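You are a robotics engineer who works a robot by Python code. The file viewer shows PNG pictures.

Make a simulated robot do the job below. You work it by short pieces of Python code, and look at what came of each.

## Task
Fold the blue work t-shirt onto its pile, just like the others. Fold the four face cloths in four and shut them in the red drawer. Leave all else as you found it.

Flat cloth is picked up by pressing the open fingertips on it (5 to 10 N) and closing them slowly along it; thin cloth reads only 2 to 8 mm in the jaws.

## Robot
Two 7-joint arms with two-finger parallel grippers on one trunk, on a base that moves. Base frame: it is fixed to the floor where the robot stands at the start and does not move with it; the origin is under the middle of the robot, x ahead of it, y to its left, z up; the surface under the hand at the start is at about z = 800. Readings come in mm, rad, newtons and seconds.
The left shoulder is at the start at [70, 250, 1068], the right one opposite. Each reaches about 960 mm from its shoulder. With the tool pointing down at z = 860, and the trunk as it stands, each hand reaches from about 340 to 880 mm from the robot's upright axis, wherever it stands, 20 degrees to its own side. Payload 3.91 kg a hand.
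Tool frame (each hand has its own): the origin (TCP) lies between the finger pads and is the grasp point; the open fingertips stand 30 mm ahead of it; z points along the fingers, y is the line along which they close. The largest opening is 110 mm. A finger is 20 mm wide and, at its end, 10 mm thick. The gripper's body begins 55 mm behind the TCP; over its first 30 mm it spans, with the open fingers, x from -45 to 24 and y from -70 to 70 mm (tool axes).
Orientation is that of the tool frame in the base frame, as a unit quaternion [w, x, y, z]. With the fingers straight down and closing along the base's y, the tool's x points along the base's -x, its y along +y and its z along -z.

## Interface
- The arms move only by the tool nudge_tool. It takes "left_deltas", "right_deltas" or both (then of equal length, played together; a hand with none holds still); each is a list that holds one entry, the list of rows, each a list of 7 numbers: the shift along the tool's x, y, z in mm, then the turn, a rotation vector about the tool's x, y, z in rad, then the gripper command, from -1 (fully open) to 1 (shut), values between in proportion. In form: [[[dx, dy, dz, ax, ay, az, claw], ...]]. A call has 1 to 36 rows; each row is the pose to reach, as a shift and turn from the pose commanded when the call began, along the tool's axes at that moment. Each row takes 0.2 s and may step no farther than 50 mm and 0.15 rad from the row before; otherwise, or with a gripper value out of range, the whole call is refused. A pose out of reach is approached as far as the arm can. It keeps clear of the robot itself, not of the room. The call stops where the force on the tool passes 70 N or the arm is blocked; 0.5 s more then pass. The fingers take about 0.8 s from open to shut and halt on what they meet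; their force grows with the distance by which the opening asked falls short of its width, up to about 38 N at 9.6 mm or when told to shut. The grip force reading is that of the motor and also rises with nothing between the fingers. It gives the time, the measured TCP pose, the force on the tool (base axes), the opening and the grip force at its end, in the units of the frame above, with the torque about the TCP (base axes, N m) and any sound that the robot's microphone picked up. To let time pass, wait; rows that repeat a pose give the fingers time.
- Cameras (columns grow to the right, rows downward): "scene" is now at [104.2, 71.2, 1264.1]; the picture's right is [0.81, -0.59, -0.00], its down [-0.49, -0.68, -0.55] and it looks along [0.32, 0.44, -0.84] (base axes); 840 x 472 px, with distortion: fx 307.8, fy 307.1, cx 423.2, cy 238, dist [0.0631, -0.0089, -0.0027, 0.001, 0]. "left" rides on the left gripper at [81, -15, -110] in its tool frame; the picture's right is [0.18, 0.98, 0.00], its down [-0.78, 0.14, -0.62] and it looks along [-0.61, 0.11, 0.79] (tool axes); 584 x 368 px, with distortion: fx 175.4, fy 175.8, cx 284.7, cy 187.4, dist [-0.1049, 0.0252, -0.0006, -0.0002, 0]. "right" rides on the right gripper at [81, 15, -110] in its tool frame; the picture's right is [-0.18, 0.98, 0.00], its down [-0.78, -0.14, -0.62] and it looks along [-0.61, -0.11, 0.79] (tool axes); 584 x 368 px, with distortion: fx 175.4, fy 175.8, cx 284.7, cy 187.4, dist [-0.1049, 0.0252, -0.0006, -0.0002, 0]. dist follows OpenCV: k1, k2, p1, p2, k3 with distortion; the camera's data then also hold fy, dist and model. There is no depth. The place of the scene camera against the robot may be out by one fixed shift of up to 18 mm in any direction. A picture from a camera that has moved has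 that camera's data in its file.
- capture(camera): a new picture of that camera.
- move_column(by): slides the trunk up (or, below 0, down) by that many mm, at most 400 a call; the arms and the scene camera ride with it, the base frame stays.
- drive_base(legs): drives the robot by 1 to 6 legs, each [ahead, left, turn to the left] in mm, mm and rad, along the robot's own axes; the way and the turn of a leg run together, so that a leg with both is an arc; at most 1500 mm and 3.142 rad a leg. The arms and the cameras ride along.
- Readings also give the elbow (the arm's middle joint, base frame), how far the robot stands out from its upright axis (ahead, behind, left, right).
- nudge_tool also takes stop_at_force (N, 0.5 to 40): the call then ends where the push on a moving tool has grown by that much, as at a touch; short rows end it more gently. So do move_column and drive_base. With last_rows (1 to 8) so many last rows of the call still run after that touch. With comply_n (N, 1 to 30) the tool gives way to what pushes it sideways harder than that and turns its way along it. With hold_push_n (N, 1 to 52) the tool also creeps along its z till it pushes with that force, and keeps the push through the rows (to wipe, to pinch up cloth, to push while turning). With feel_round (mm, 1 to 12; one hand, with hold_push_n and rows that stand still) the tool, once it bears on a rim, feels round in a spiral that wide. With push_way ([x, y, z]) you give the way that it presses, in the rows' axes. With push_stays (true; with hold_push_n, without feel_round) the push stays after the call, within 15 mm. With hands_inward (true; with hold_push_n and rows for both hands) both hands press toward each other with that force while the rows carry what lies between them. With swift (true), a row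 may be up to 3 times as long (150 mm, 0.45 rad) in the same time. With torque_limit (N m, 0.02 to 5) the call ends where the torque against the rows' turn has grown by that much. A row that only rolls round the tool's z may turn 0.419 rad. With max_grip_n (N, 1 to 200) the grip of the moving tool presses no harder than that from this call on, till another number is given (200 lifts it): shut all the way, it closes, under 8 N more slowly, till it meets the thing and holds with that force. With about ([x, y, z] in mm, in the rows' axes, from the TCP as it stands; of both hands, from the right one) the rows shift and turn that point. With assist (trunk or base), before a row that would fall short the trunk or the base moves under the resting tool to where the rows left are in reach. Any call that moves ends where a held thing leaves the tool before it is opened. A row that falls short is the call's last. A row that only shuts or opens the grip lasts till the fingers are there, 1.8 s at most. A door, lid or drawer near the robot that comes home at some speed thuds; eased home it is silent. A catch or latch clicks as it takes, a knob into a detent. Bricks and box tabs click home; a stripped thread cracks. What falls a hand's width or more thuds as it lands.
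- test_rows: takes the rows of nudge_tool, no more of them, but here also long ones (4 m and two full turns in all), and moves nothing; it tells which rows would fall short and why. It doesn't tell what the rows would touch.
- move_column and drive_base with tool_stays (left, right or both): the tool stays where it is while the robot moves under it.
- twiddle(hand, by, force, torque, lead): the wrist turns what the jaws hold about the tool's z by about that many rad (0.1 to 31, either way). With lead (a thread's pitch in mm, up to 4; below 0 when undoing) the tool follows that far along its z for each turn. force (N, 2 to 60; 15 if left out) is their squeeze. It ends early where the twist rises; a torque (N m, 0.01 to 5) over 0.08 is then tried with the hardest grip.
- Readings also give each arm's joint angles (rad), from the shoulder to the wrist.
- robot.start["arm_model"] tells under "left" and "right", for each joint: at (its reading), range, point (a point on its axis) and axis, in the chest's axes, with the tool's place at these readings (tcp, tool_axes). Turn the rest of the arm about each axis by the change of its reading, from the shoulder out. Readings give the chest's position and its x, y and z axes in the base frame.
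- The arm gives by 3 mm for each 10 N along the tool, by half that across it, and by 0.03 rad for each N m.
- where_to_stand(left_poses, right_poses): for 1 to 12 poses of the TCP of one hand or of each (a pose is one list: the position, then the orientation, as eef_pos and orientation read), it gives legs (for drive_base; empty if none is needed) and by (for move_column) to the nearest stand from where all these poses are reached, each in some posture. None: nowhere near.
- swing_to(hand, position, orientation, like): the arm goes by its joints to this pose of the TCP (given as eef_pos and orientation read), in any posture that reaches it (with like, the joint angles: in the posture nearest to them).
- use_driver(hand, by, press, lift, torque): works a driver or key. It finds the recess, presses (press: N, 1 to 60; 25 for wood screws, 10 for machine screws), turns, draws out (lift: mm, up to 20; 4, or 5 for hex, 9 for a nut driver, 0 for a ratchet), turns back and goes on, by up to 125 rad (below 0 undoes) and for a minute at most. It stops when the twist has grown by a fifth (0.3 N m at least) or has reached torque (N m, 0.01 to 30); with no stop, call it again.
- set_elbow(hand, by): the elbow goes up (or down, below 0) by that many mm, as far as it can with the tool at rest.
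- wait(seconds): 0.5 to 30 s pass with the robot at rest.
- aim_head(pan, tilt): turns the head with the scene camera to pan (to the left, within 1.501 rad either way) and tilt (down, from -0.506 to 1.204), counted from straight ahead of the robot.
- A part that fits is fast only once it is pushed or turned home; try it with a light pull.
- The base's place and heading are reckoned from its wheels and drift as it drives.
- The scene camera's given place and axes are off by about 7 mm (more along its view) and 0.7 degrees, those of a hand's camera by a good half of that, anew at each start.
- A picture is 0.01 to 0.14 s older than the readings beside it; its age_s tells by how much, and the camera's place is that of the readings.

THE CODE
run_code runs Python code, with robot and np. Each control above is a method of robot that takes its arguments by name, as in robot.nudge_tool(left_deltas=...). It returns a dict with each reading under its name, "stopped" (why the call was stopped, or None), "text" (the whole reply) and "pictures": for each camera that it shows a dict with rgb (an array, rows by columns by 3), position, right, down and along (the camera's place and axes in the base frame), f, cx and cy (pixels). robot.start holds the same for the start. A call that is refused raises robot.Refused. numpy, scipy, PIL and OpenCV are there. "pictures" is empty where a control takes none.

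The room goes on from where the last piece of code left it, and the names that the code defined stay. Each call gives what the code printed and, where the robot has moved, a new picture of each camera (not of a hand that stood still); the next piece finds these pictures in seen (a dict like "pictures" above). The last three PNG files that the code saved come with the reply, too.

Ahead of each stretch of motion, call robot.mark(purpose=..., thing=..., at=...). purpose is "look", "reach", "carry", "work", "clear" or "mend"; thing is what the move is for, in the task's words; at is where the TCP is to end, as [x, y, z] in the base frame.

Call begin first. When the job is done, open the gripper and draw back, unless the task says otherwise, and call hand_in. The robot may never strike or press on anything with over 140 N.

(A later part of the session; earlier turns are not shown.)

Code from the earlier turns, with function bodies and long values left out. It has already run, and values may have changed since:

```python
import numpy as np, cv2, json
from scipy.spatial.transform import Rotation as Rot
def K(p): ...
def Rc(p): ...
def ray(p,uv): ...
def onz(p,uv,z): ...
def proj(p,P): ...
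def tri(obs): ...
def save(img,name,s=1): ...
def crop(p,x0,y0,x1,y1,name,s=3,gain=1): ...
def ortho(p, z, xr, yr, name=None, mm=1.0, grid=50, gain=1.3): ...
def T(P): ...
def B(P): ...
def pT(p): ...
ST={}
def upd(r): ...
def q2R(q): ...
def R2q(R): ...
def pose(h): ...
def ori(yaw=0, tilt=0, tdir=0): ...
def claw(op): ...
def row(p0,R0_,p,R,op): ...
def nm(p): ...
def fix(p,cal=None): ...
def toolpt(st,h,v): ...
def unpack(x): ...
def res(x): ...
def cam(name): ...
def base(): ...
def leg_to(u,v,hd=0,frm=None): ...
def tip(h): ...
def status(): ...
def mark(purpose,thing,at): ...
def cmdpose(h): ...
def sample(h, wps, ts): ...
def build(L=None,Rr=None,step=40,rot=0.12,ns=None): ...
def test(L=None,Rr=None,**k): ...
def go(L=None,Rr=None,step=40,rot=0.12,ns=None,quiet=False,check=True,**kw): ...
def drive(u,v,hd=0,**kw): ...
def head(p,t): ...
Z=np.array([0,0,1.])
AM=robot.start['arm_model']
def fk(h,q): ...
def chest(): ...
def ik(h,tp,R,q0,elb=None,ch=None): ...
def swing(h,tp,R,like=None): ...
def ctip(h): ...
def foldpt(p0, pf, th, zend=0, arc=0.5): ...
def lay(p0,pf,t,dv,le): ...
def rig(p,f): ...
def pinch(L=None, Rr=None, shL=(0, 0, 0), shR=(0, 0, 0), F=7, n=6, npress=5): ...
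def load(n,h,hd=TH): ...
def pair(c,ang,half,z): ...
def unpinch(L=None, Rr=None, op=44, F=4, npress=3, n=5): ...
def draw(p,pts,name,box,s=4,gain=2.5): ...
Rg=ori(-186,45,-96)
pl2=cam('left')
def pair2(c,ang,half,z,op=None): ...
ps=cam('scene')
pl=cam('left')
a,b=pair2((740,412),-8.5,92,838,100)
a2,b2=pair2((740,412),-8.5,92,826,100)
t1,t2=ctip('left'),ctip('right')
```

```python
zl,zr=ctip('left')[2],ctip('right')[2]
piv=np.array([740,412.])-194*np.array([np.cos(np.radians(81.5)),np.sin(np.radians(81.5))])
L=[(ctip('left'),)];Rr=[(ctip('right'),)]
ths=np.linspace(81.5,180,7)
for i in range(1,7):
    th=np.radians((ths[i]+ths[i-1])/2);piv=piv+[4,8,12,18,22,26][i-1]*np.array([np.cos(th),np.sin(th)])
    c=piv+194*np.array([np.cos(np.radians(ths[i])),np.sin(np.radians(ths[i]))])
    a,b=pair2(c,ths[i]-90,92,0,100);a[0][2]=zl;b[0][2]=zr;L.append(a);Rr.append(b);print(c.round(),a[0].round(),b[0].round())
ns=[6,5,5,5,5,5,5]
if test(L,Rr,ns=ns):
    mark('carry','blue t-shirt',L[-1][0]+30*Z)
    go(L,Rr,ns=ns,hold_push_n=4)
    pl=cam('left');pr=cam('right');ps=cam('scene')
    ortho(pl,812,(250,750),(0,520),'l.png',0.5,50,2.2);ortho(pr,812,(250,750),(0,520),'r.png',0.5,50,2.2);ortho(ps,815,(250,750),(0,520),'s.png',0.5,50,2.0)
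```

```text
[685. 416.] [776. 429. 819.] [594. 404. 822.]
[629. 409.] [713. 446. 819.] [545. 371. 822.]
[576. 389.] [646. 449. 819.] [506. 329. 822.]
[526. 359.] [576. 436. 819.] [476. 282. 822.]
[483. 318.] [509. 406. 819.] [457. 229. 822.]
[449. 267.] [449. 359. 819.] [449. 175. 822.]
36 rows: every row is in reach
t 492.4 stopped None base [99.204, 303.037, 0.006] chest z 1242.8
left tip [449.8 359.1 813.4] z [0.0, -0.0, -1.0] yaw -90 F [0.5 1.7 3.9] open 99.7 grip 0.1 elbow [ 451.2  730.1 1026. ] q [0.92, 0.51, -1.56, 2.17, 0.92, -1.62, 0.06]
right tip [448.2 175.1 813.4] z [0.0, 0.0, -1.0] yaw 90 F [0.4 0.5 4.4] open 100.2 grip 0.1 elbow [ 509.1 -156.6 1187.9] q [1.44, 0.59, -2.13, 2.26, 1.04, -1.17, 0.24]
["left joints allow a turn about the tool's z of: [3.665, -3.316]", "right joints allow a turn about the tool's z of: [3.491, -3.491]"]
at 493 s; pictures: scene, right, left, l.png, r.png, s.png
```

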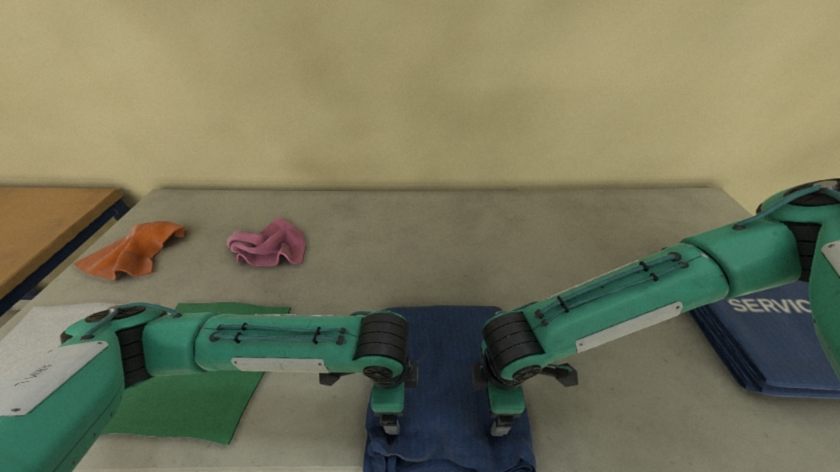

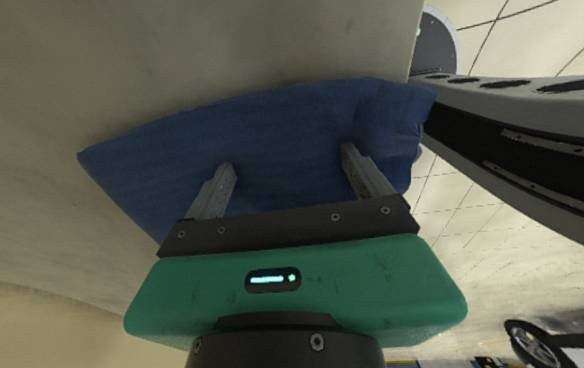

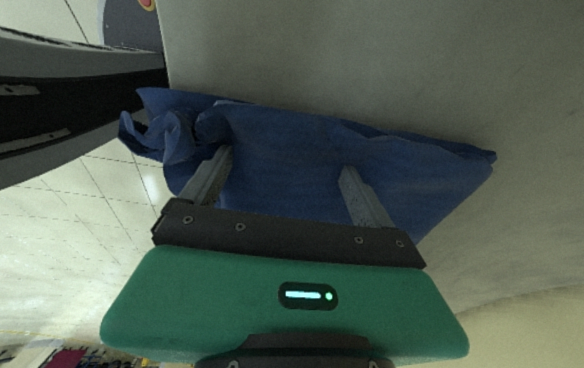

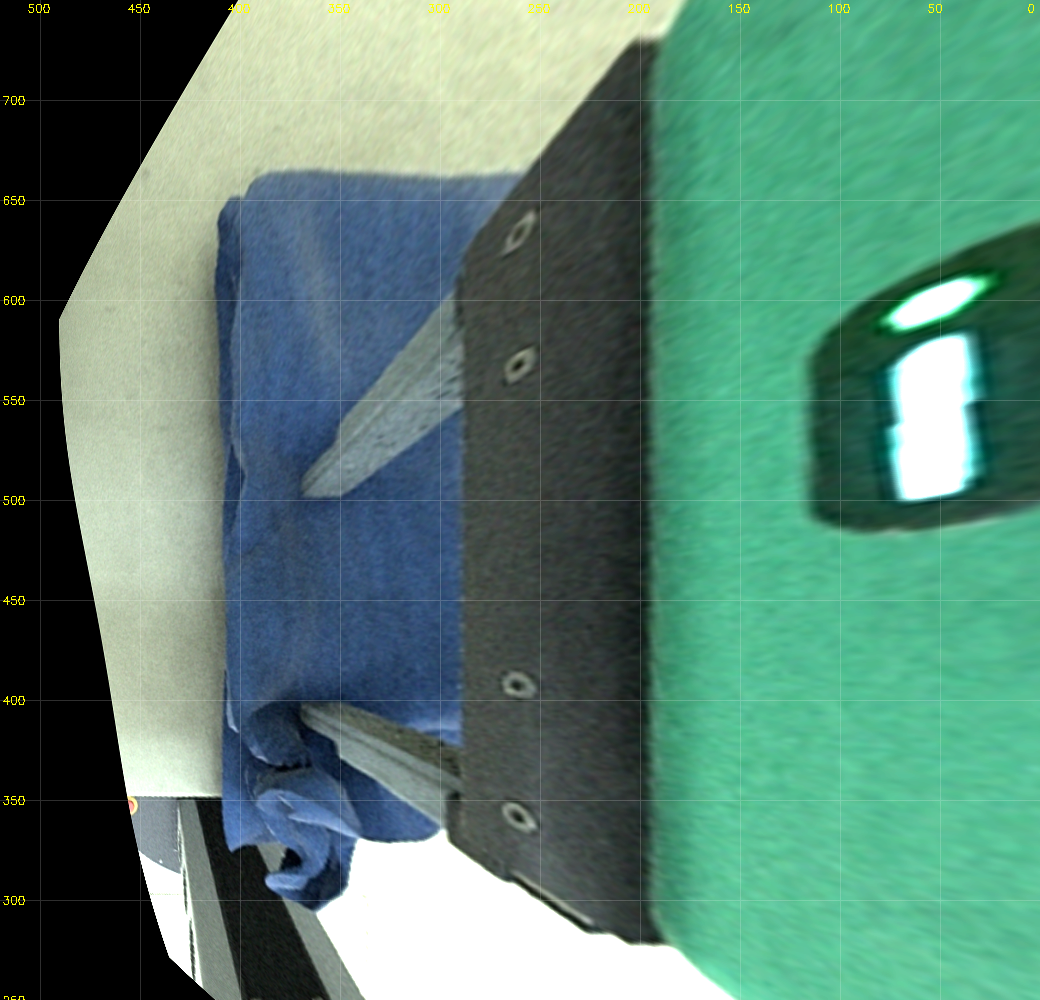

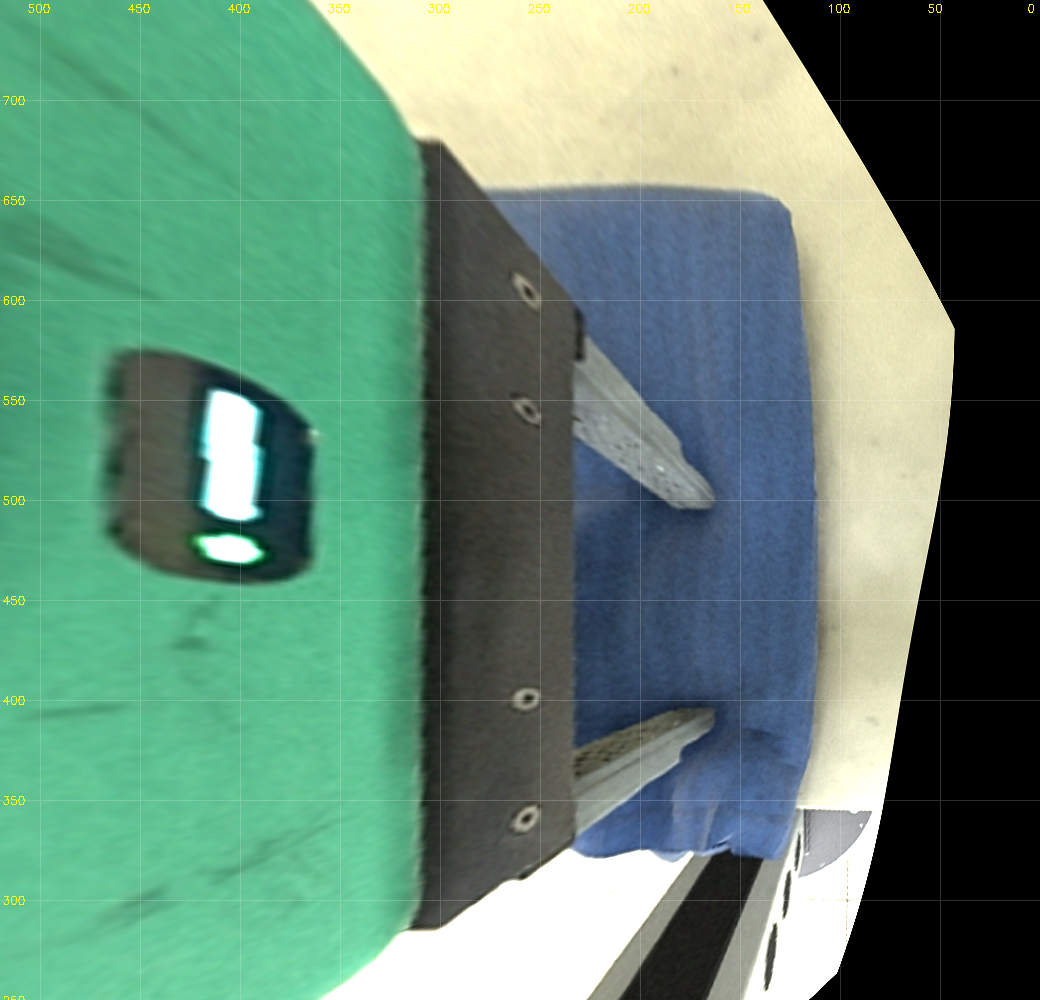

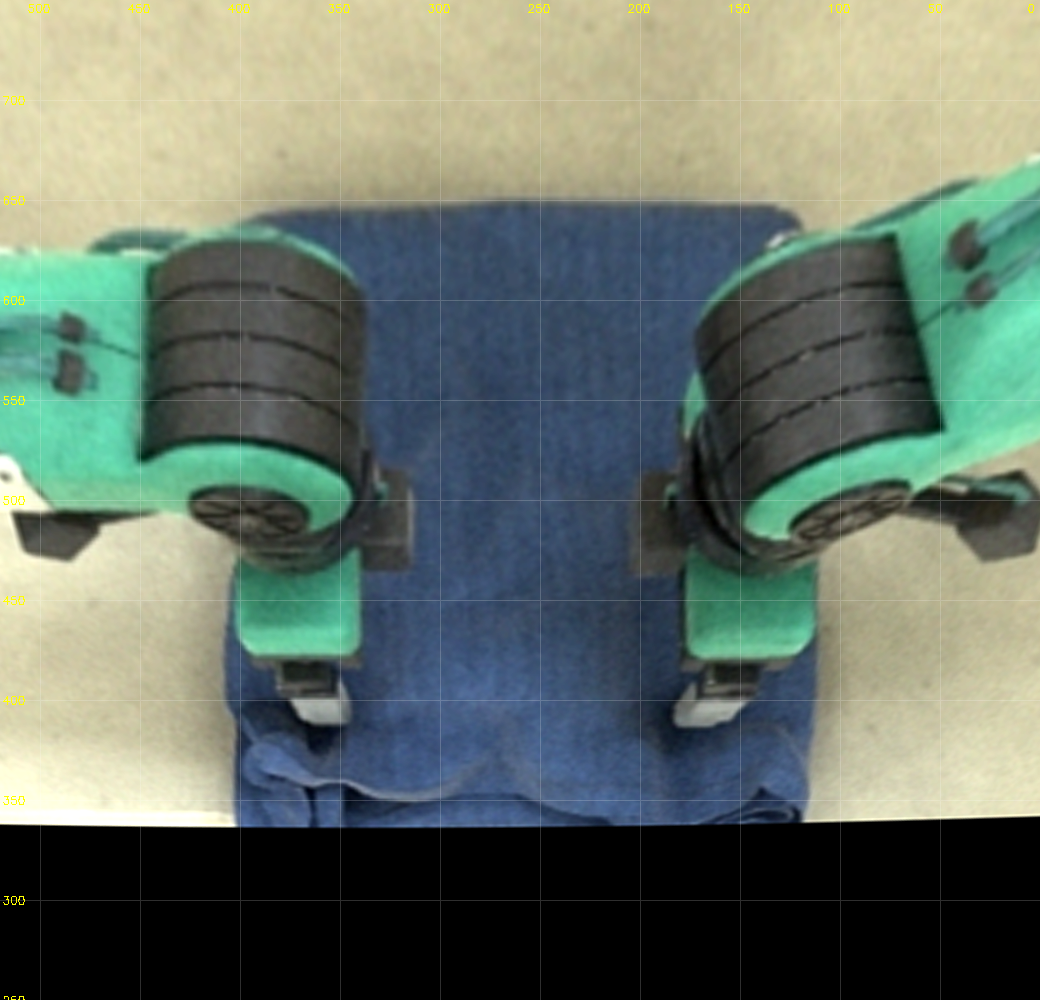

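```python
print(np.round(AM['left']['range'],2).tolist());print(np.round(AM['right']['range'],2).tolist())
print('edge',onz(pl,(167,70),802),onz(pl,(160,20),802),onz(pr,(409,70),802),onz(pr,(418,20),802))
def chs(u,v,z,hd=0):
    c,Cr=chest();b=base();Rz=Rot.from_euler('z',hd-b[2]).as_matrix()
    off=Rz@(c-np.array([b[0],b[1],0]));return np.array([u+off[0],v+off[1],z]),Rz@Cr
ql=np.array(ST['left_joint angles']);qr=np.array(ST['right_joint angles'])
for ub,zc in[(-200,1243),(-300,1243),(-380,1243),(-300,1100),(-380,1100)]:
    for lean in(90,75):
        o=[]
        for h,q0,v,yaw in(('left',ql,372,-90),('right',qr,160,90)):
            q,e,el=ik(h,(340,v,815),ori(yaw,lean,0),q0,None,chs(ub,266,zc));o.append((np.round(q,2).tolist(),round(e,1),el.round().tolist()))
        print(ub,zc,lean,o)
for ub,zc in[(150,1243),(230,1243),(230,1350),(230,1450)]:
    for lean in(20,35,50):
        o=[]
        for h,q0,v,yaw in(('left',ql,-330,-90),('right',qr,-540,90)):
            R=ori(yaw,lean,180);ch=chs(ub,-435,zc);q,e,el=ik(h,(745,v,878),R,q0,None,ch);a,b,_=fk(h,q);er=np.degrees(Rot.from_matrix((ch[1]@b).T@R).magnitude())
            o.append((np.round(q,2).tolist(),round(e,1),round(er,1),el.round().tolist()))
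        print(ub,zc,lean,o[0])
```

```text
[[-1.15, 2.97], [-0.4, 2.57], [-2.57, 2.57], [0.03, 2.51], [-2.86, 2.86], [-2.01, 2.01], [-3.0, 3.0]]
[[-1.15, 2.97], [-0.4, 2.57], [-2.57, 2.57], [0.03, 2.51], [-2.86, 2.86], [-2.01, 2.01], [-3.0, 3.0]]
edge [346.4 419.8 802. ] [347.7 448.8 802. ] [339.9 115.8 802. ] [340.5  86.9 802. ]
-200 1243 90 [([1.02, 0.42, -2.22, 1.78, -0.7, -1.78, 0.63], np.float64(0.0), [180.0, 660.0, 1040.0]), ([1.23, 0.19, -2.55, 1.77, -0.37, -1.94, 0.9], np.float64(0.0), [237.0, -53.0, 1095.0])]
-200 1243 75 [([0.97, 0.54, -2.02, 1.93, -0.54, -1.57, 0.44], np.float64(0.0), [156.0, 702.0, 1038.0]), ([1.27, 0.31, -2.41, 1.92, -0.25, -1.73, 0.78], np.float64(0.0), [234.0, -98.0, 1116.0])]
-300 1243 90 [([1.07, 0.41, -2.13, 1.58, -0.63, -1.54, 0.67], np.float64(0.0), [93.0, 653.0, 1055.0]), ([1.28, 0.2, -2.49, 1.57, -0.33, -1.69, 0.93], np.float64(0.0), [144.0, -56.0, 1115.0])]
-300 1243 75 [([1.02, 0.52, -1.91, 1.72, -0.45, -1.34, 0.44], np.float64(0.0), [71.0, 691.0, 1051.0]), ([1.32, 0.32, -2.34, 1.71, -0.22, -1.47, 0.76], np.float64(0.0), [138.0, -102.0, 1133.0])]
-380 1243 90 [([1.1, 0.35, -2.1, 1.37, -0.59, -1.36, 0.73], np.float64(0.0), [27.0, 631.0, 1063.0]), ([1.3, 0.17, -2.47, 1.36, -0.3, -1.48, 0.97], np.float64(0.0), [67.0, -44.0, 1120.0])]
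-380 1243 75 [([1.06, 0.45, -1.85, 1.5, -0.4, -1.16, 0.44], np.float64(0.0), [8.0, 669.0, 1058.0]), ([1.33, 0.29, -2.3, 1.49, -0.18, -1.26, 0.75], np.float64(0.0), [63.0, -90.0, 1138.0])]
-300 1100 90 [([1.15, 0.58, -1.9, 1.93, -0.58, -1.52, 0.36], np.float64(0.0), [84.0, 713.0, 955.0]), ([1.5, 0.36, -2.34, 1.92, -0.3, -1.7, 0.71], np.float64(0.0), [148.0, -116.0, 1060.0])]
-300 1100 75 [([1.13, 0.63, -1.72, 2.01, -0.27, -1.42, 0.17], np.float64(0.0), [72.0, 729.0, 955.0]), ([1.53, 0.45, -2.2, 2.0, -0.07, -1.5, 0.56], np.float64(0.0), [135.0, -151.0, 1073.0])]
-380 1100 90 [([1.19, 0.53, -1.85, 1.71, -0.52, -1.34, 0.41], np.float64(0.0), [18.0, 695.0, 965.0]), ([1.51, 0.34, -2.3, 1.71, -0.27, -1.49, 0.73], np.float64(0.0), [70.0, -110.0, 1064.0])]
-380 1100 75 [([1.17, 0.57, -1.67, 1.79, -0.21, -1.24, 0.15], np.float64(0.0), [8.0, 711.0, 963.0]), ([1.54, 0.43, -2.16, 1.78, -0.04, -1.3, 0.53], np.float64(0.0), [59.0, -142.0, 1076.0])]
150 1243 20 ([1.13, 0.38, -1.26, 1.31, 1.41, -1.81, -0.67], np.float64(0.0), np.float64(0.0), [565.0, -61.0, 1088.0])
150 1243 35 ([1.13, 0.26, -1.22, 1.02, 1.51, -1.99, -0.79], np.float64(0.0), np.float64(0.0), [577.0, -106.0, 1083.0])
150 1243 50 ([1.32, 0.12, -1.76, 0.66, 2.05, -1.99, -0.99], np.float64(0.0), np.float64(0.0), [606.0, -162.0, 1140.0])
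230 1243 20 ([1.07, 0.49, -1.28, 1.62, 1.45, -1.79, -0.48], np.float64(0.0), np.float64(0.0), [620.0, -18.0, 1076.0])
230 1243 35 ([1.04, 0.4, -1.23, 1.39, 1.59, -1.95, -0.57], np.float64(0.0), np.float64(0.0), [628.0, -51.0, 1061.0])
230 1243 50 ([1.15, 0.34, -1.44, 1.15, 1.87, -1.99, -0.66], np.float64(0.0), np.float64(0.0), [652.0, -77.0, 1090.0])
230 1350 20 ([0.96, 0.45, -1.36, 1.46, 1.33, -1.63, -0.59], np.float64(0.0), np.float64(0.0), [605.0, -34.0, 1144.0])
230 1350 35 ([0.94, 0.34, -1.3, 1.21, 1.46, -1.82, -0.72], np.float64(0.0), np.float64(0.0), [614.0, -74.0, 1131.0])
230 1350 50 ([0.96, 0.22, -1.29, 0.9, 1.57, -1.99, -0.85], np.float64(0.0), np.float64(0.0), [626.0, -123.0, 1129.0])
230 1450 20 ([0.87, 0.37, -1.41, 1.24, 1.25, -1.49, -0.72], np.float64(0.0), np.float64(0.0), [593.0, -65.0, 1208.0])
230 1450 35 ([0.86, 0.23, -1.33, 0.93, 1.37, -1.69, -0.9], np.float64(0.0), np.float64(0.0), [603.0, -117.0, 1199.0])
230 1450 50 ([0.9, -0.0, -1.26, 0.4, 1.36, -1.88, -1.17], np.float64(0.0), np.float64(0.0), [617.0, -210.0, 1207.0])
at 493 s; pictures: none, as the robot has not moved
```

```python
t1,t2=ctip('left'),ctip('right');d=np.array([-26,0,0.])
mark('carry','blue t-shirt',t1+d+30*Z)
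go([(t1,),(t1+d,)],[(t2,),(t2+d,)],ns=[1,5],hold_push_n=4,quiet=True)
mark('reach','blue t-shirt',(250,372,812))
t1,t2=ctip('left'),ctip('right')
go([(t1+25*Z,),(t1+(0,8,80),)],[(t2+25*Z,),(t2+(0,-10,80),)],ns=[2,2],quiet=True)
drive(-300,266,0)
L=[((150,372,860),ori(-90,45,0),100),((265,372,812),ori(-90,88,0),100)]
Rr=[((150,160,860),ori(90,45,0),100),((265,160,812),ori(90,88,0),100)]
if test(L,Rr,ns=[7,7]):
    go(L,Rr,ns=[7,7])
    pl=cam('left');pr=cam('right');ps=cam('scene')
    crop(pl,100,0,480,240,'l.png',4,2.0);crop(pr,100,0,480,240,'r.png',4,2.0);crop(ps,310,160,550,340,'s.png',6,1.8)
```

```text
t 500.8 stopped None base [-302.113, 262.402, 0.003] chest z 1242.8
left tip [ 23.2 327.6 891.3] z [0.0, -0.01, -1.0] yaw -90 F [-0.3  0.4  0.1] open 99.7 grip 0.1 elbow [  68.9  690.3 1046. ] q [0.98, 0.51, -1.47, 2.35, 1.06, -1.77, 0.17]
right tip [ 21.7 126.6 892.7] z [0.0, 0.0, -1.0] yaw 89 F [ 0.6 -0.7  0.8] open 100.2 grip 0.1 elbow [  99.7 -214.3 1233. ] q [1.57, 0.65, -2.06, 2.44, 1.18, -1.27, 0.3]
14 rows: every row is in reach
t 504.6 stopped None base [-302.244, 262.348, 0.003] chest z 1243.3
left tip [265.8 372.2 811.9] z [1.0, -0.0, -0.04] yaw -95 F [-0.   0.7  0.4] open 99.7 grip 0.0 elbow [  37.3  692.7 1007. ] q [0.87, 0.52, -1.96, 1.76, -0.8, -1.57, 0.48]
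right tip [265.5 160.  811.9] z [1.0, -0.0, -0.04] yaw 87 F [-3.4 -1.8 -1.9] open 100.2 grip 0.1 elbow [  67.9 -145.8 1029.1] q [0.98, 0.45, -2.1, 1.75, -0.71, -1.66, 0.56]
["left joints allow a turn about the tool's z of: [3.84, -2.793]", "right joints allow a turn about the tool's z of: [2.793, -3.84]"]
at 505 s; pictures: scene, right, left, l.png, r.png, s.png
```

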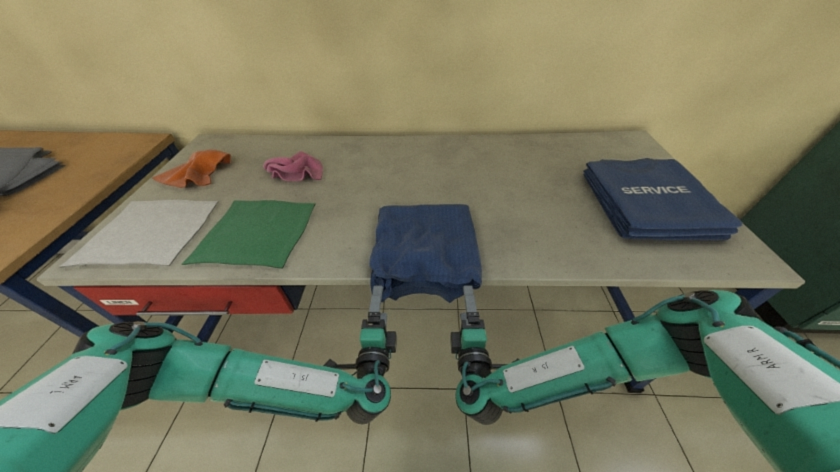

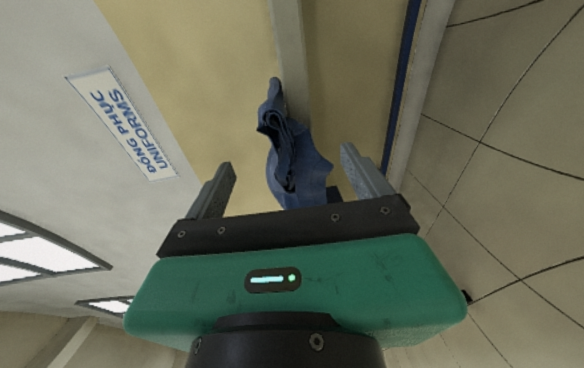

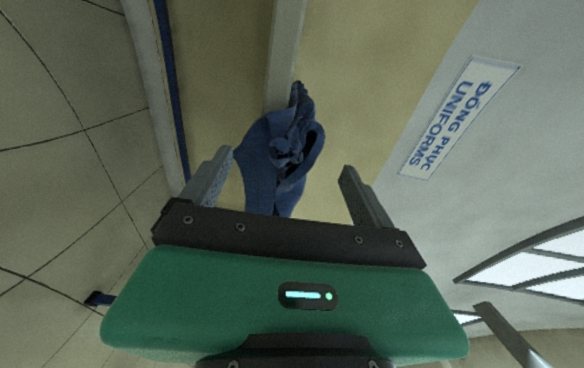

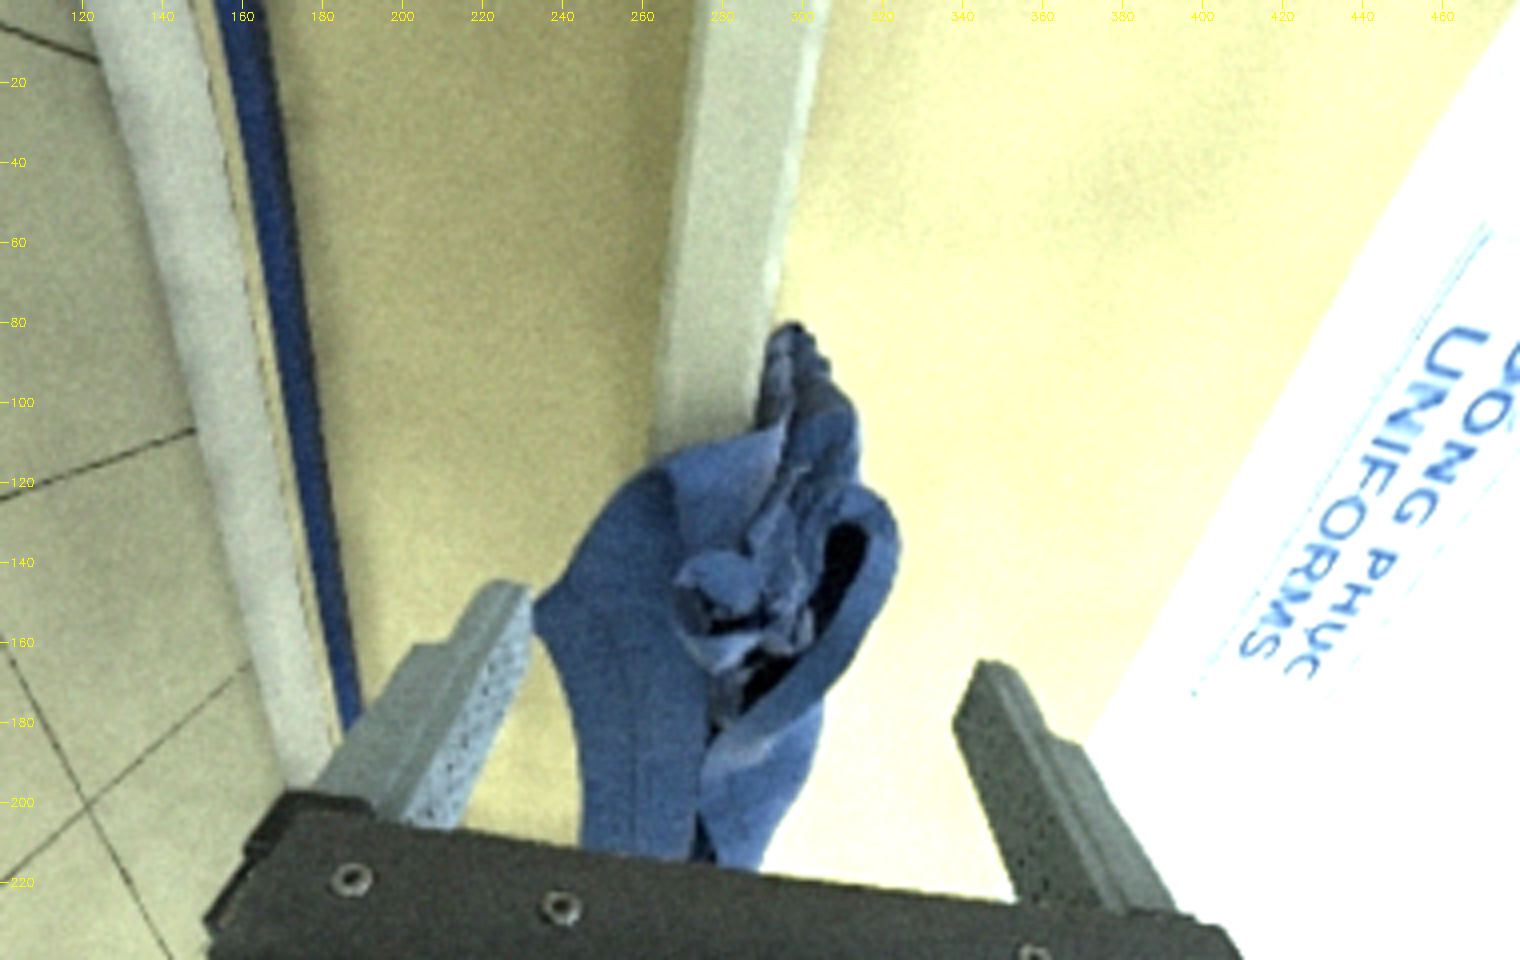

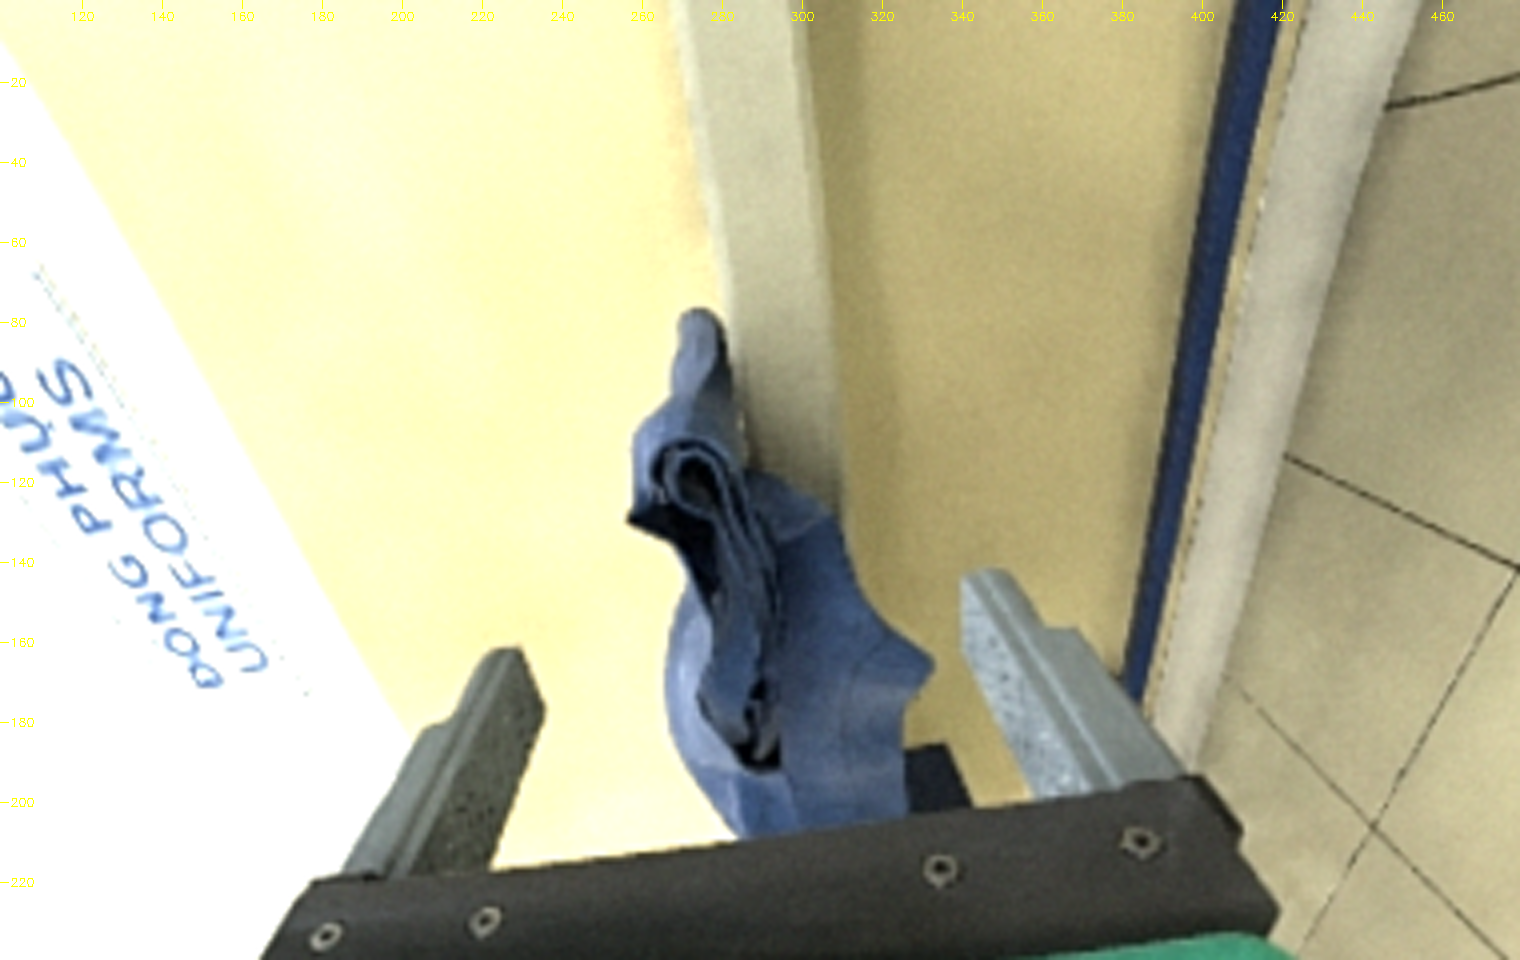

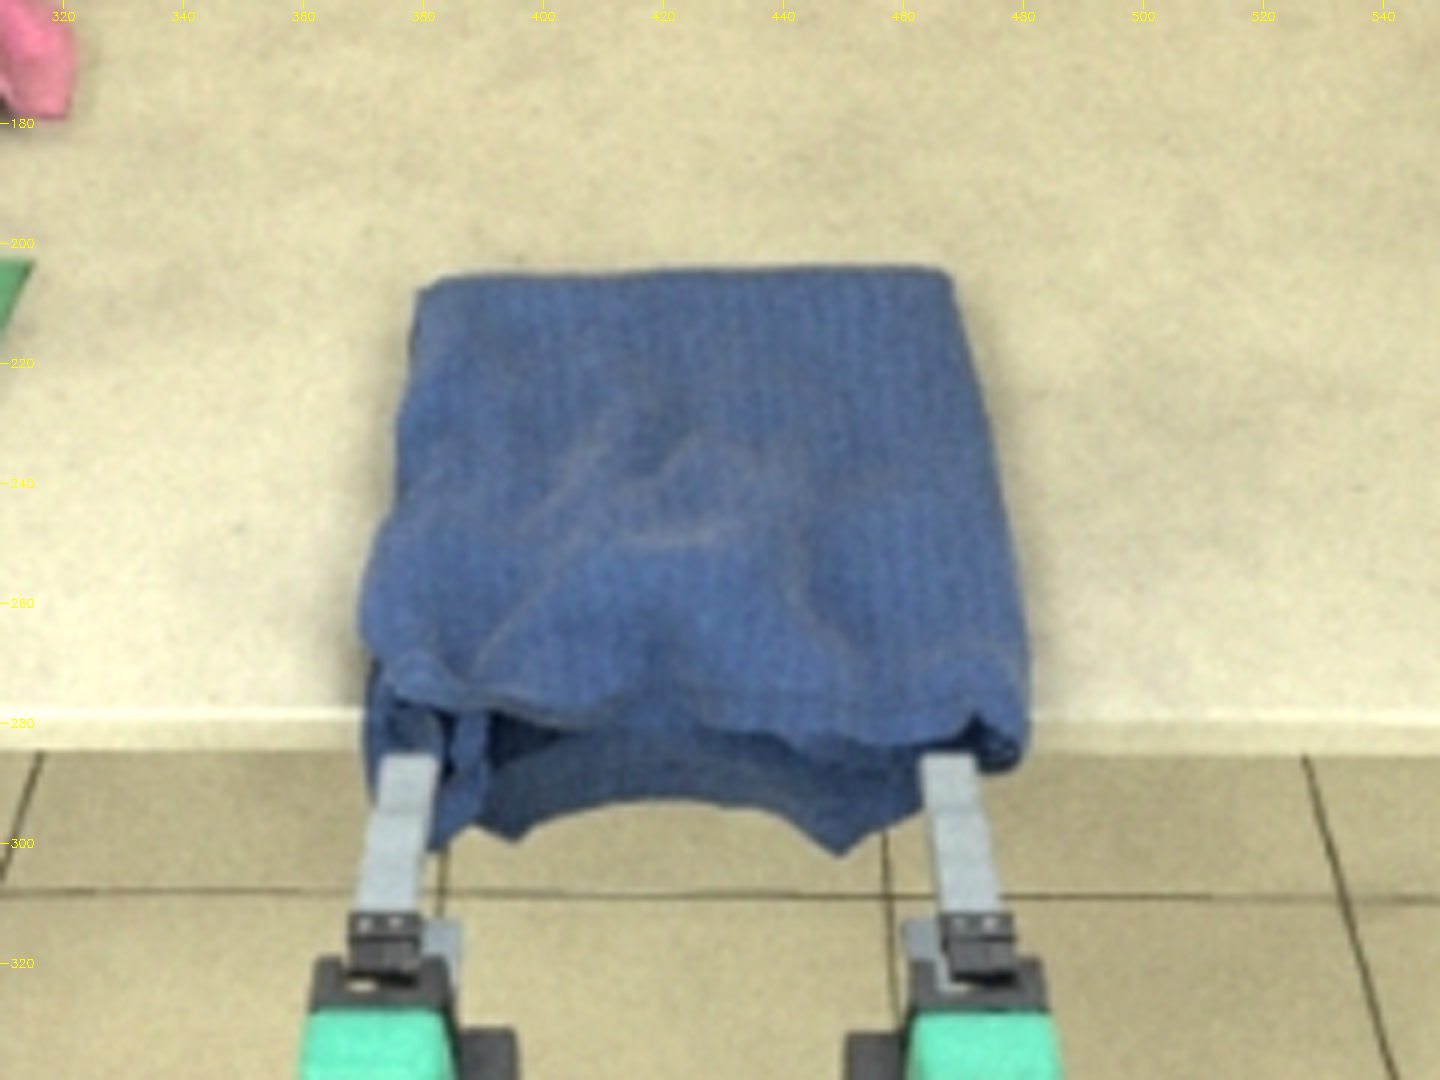

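```python
print('L neck',tri([(ps,(395,299)),(pl,(233,152))]))
print('L shoulder',tri([(ps,(372,293)),(pl,(264,117))]))
print('L tuft top',tri([(ps,(376,272)),(pl,(322,128))]))
print('L flap tip',tri([(ps,(382,301)),(pl,(268,148))]))
print('R neck',tri([(ps,(449,302)),(pr,(333,165))]))
print('R shoulder',tri([(ps,(465,294)),(pr,(307,128))]))
print('R hem corner',tri([(ps,(480,285)),(pr,(272,110))]))
print('R hem tuft',tri([(ps,(472,279)),(pr,(257,129))]))
print('edge scene',onz(ps,(340,279),802),onz(ps,(520,279),802))
def onu(p,uv,u):
    d=ray(p,uv)[0];o=np.array(p['position']);return o+d*(u-o[0])/d[0]
for u in(338,346):print(onu(pl,(294,60),u),onu(pl,(266,60),u),onu(pr,(280,50),u),onu(pr,(304,50),u))
print(pl['position'],pr['position'])
# drawer from here
save(ps['rgb'],'s0.png');P_back=ps
```

```text
L neck (array([318.2, 343.5, 743.3]), [4.0, 4.0])
L shoulder (array([310.8, 397.8, 779.6]), [0.5, 0.5])
L tuft top (array([332. , 386.4, 844.3]), [5.7, 5.7])
L flap tip (array([284.3, 372.1, 787.5]), [5.3, 5.3])
R neck (array([297.3, 193.7, 757.2]), [2.7, 2.7])
R shoulder (array([306.4, 150.6, 781.1]), [4.7, 4.7])
R hem corner (array([306.8, 120.6, 815.4]), [0.9, 0.9])
R hem tuft (array([311.9, 140. , 835.2]), [1.2, 1.2])
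edge scene [340.5 481.9 802. ] [334.8  11.6 802. ]
[338.  452.6 800.2] [338.  447.8 772.3] [338.   73.  797.3] [338.   77.1 773.8]
[346.  452.6 800.2] [346.  447.6 771.2] [346.   72.7 797.1] [346.   77.  772.7]
[127.6 454.2 800.5] [125.9  79.6 801.1]
at 505 s; pictures: s0.png
```

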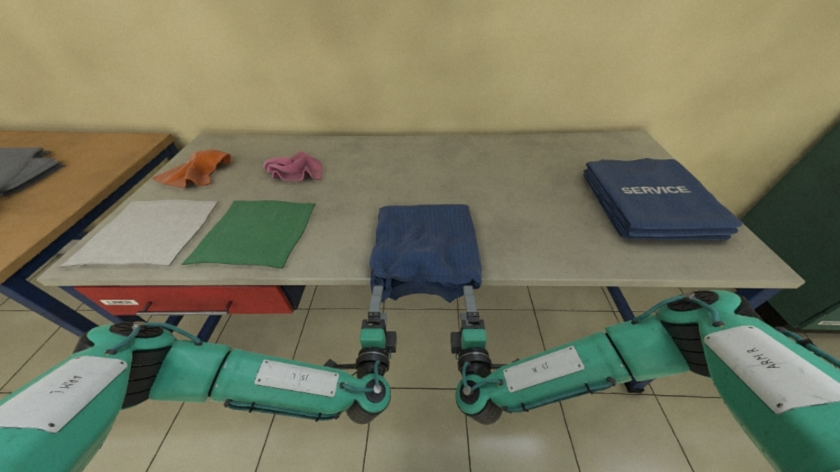

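```python
def curve_tri(p1,pts1,p2,pts2):
    pts2=np.array(pts2,float);t=np.linspace(0,len(pts2)-1,200);C=np.c_[np.interp(t,range(len(pts2)),pts2[:,0]),np.interp(t,range(len(pts2)),pts2[:,1])]
    for a in pts1:
        r=[tri([(p1,a),(p2,tuple(c))]) for c in C];i=int(np.argmin([x[1][0] for x in r]));print(a,C[i].round(),r[i][0].round(),r[i][1])
curve_tri(ps,[(376,275),(382,277),(390,277),(398,279),(406,280)],pl,[(308,130),(316,133),(314,145),(303,160),(293,173),(278,185)])
print('shoulder')
curve_tri(ps,[(395,299),(389,297)],pl,[(264,117),(250,126),(240,143),(233,152)])
curve_tri(ps,[(464,294),(457,297),(449,302)],pr,[(307,128),(314,145),(320,155),(333,165)])
print('R hem');curve_tri(ps,[(472,279),(466,282),(458,283),(450,282)],pr,[(257,129),(266,134),(274,146),(278,160),(274,175),(285,192)])
crop(ps,355,250,425,310,'s.png',16,2.0);crop(pl,225,75,335,215,'l.png',8,2.6)
```

```text
(376, 275) [315. 139.] [323. 381. 840.] [0.0, 0.0]
(382, 277) [309. 151.] [319. 366. 837.] [0.1, 0.1]
(390, 277) [301. 162.] [323. 347. 831.] [0.1, 0.1]
(398, 279) [292. 174.] [323. 327. 823.] [0.1, 0.1]
(406, 280) [281. 183.] [328. 307. 811.] [0.1, 0.1]
shoulder
(395, 299) [233. 152.] [318. 343. 743.] [4.0, 4.0]
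(389, 297) [237. 147.] [317. 356. 751.] [0.0, 0.0]
(464, 294) [311. 138.] [305. 157. 780.] [0.1, 0.1]
(457, 297) [319. 154.] [300. 175. 773.] [0.0, 0.0]
(449, 302) [333. 165.] [297. 194. 757.] [2.7, 2.7]
R hem
(472, 279) [259. 130.] [313. 141. 834.] [0.0, 0.0]
(466, 282) [271. 141.] [311. 155. 824.] [0.1, 0.1]
(458, 283) [277. 157.] [310. 175. 821.] [0.1, 0.1]
(450, 282) [274. 173.] [308. 196. 829.] [0.1, 0.1]
at 505 s; pictures: s.png, l.png
```

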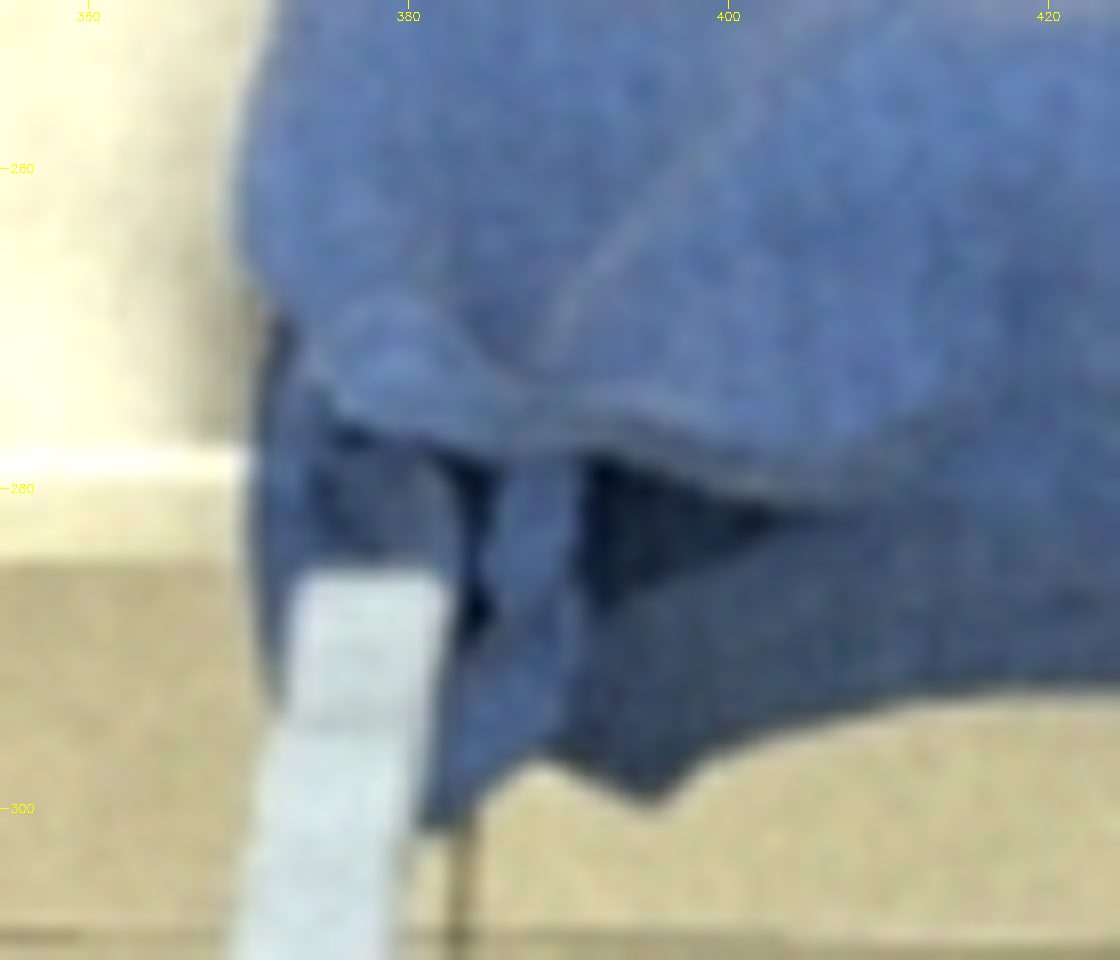

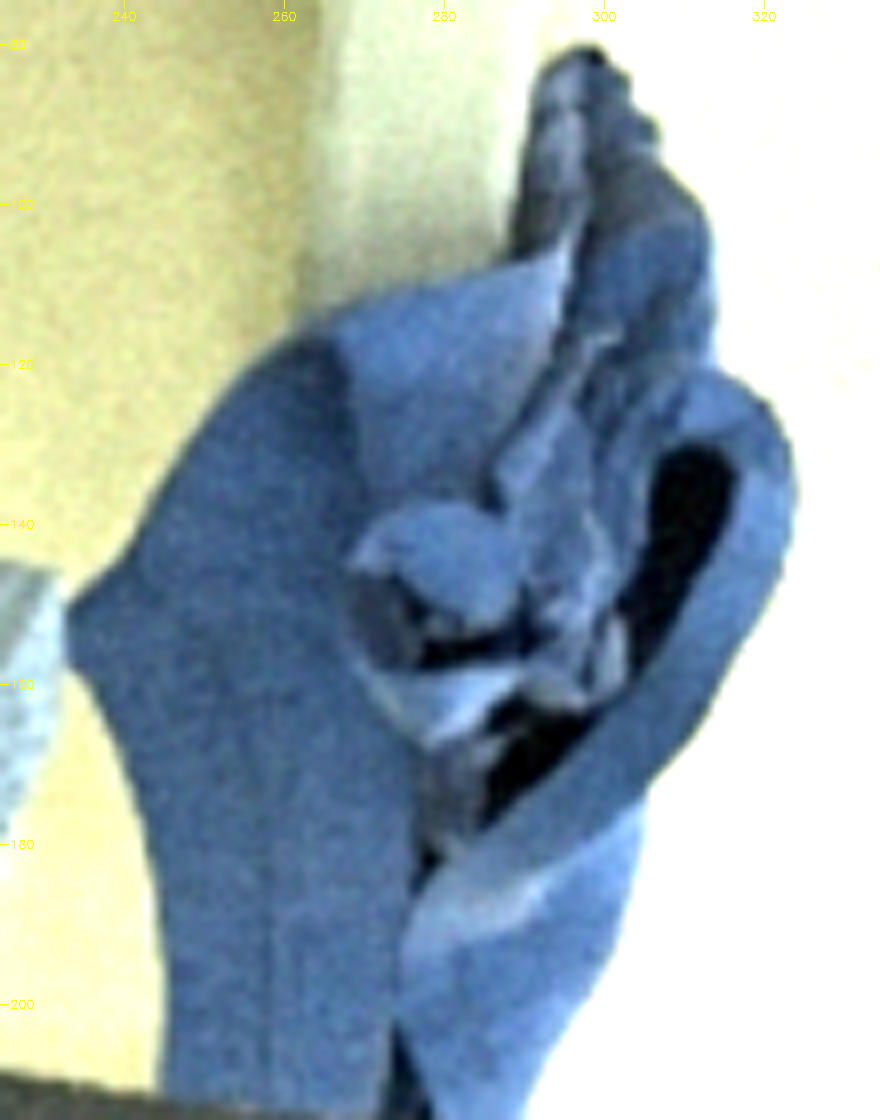

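```python
RL,RR_=ori(-90,88,0),ori(90,88,0)
mark('reach','blue t-shirt',(314,376,828))
go([((285,375,798),RL,110),((330,376,797),RL,110)],[((285,162,798),RR_,110),((329,163,797),RR_,110)],ns=[2,3],quiet=True)
r=go([((330,376,835),RL,40)],[((329,163,835),RR_,40)],ns=[8],stop_at_force=10)
if not ST['stopped']:
    go([((346,376,835),RL,36),((346,376,828),RL,0),(None,None,0)],[((340,163,835),RR_,36),((340,163,828),RR_,0),(None,None,0)],ns=[3,4,2])
pl=cam('left');pr=cam('right');ps=cam('scene')
crop(pl,180,40,400,240,'l.png',5,2.2);crop(pr,180,40,400,240,'r.png',5,2.2);crop(ps,340,180,520,320,'s.png',7,1.8)
```

```text
t 509.5 stopped None base [-302.244, 262.348, 0.003] chest z 1242.2
left tip [329.  375.8 835.8] z [1.0, 0.0, -0.04] yaw -89 F [0.2 0.5 0.7] open 39.8 grip 0.4 elbow [  56.7  692.2 1030.1] q [0.95, 0.51, -1.91, 1.7, -0.72, -1.47, 0.48]
right tip [328.6 163.2 834.6] z [1.0, 0.0, -0.04] yaw 88 F [-3.4 -1.9 -2.2] open 40.0 grip 0.0 elbow [  86.6 -142.6 1053. ] q [1.06, 0.44, -2.05, 1.69, -0.63, -1.54, 0.56]
["left joints allow a turn about the tool's z of: [3.84, -3.316]", "right joints allow a turn about the tool's z of: [2.793, -3.84]"]
t 511.6 stopped None base [-302.244, 262.348, 0.003] chest z 1241.8
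left tip [346.3 376.3 827.1] z [1.0, -0.0, -0.04] yaw -90 F [-0.1  0.6  0.7] open 7.8 grip 30.0 elbow [  61.6  685.7 1031. ] q [0.96, 0.5, -1.91, 1.64, -0.71, -1.43, 0.52]
right tip [340.1 163.3 828.6] z [1.0, -0.0, -0.03] yaw 88 F [-3.5 -1.8 -2.1] open 7.6 grip 30.2 elbow [  85.6 -139.3 1049.9] q [1.05, 0.43, -2.04, 1.64, -0.63, -1.52, 0.58]
["left joints allow a turn about the tool's z of: [3.84, -2.793]", "right joints allow a turn about the tool's z of: [2.793, -3.84]"]
at 512 s; pictures: scene, right, left, l.png, r.png, s.png
```

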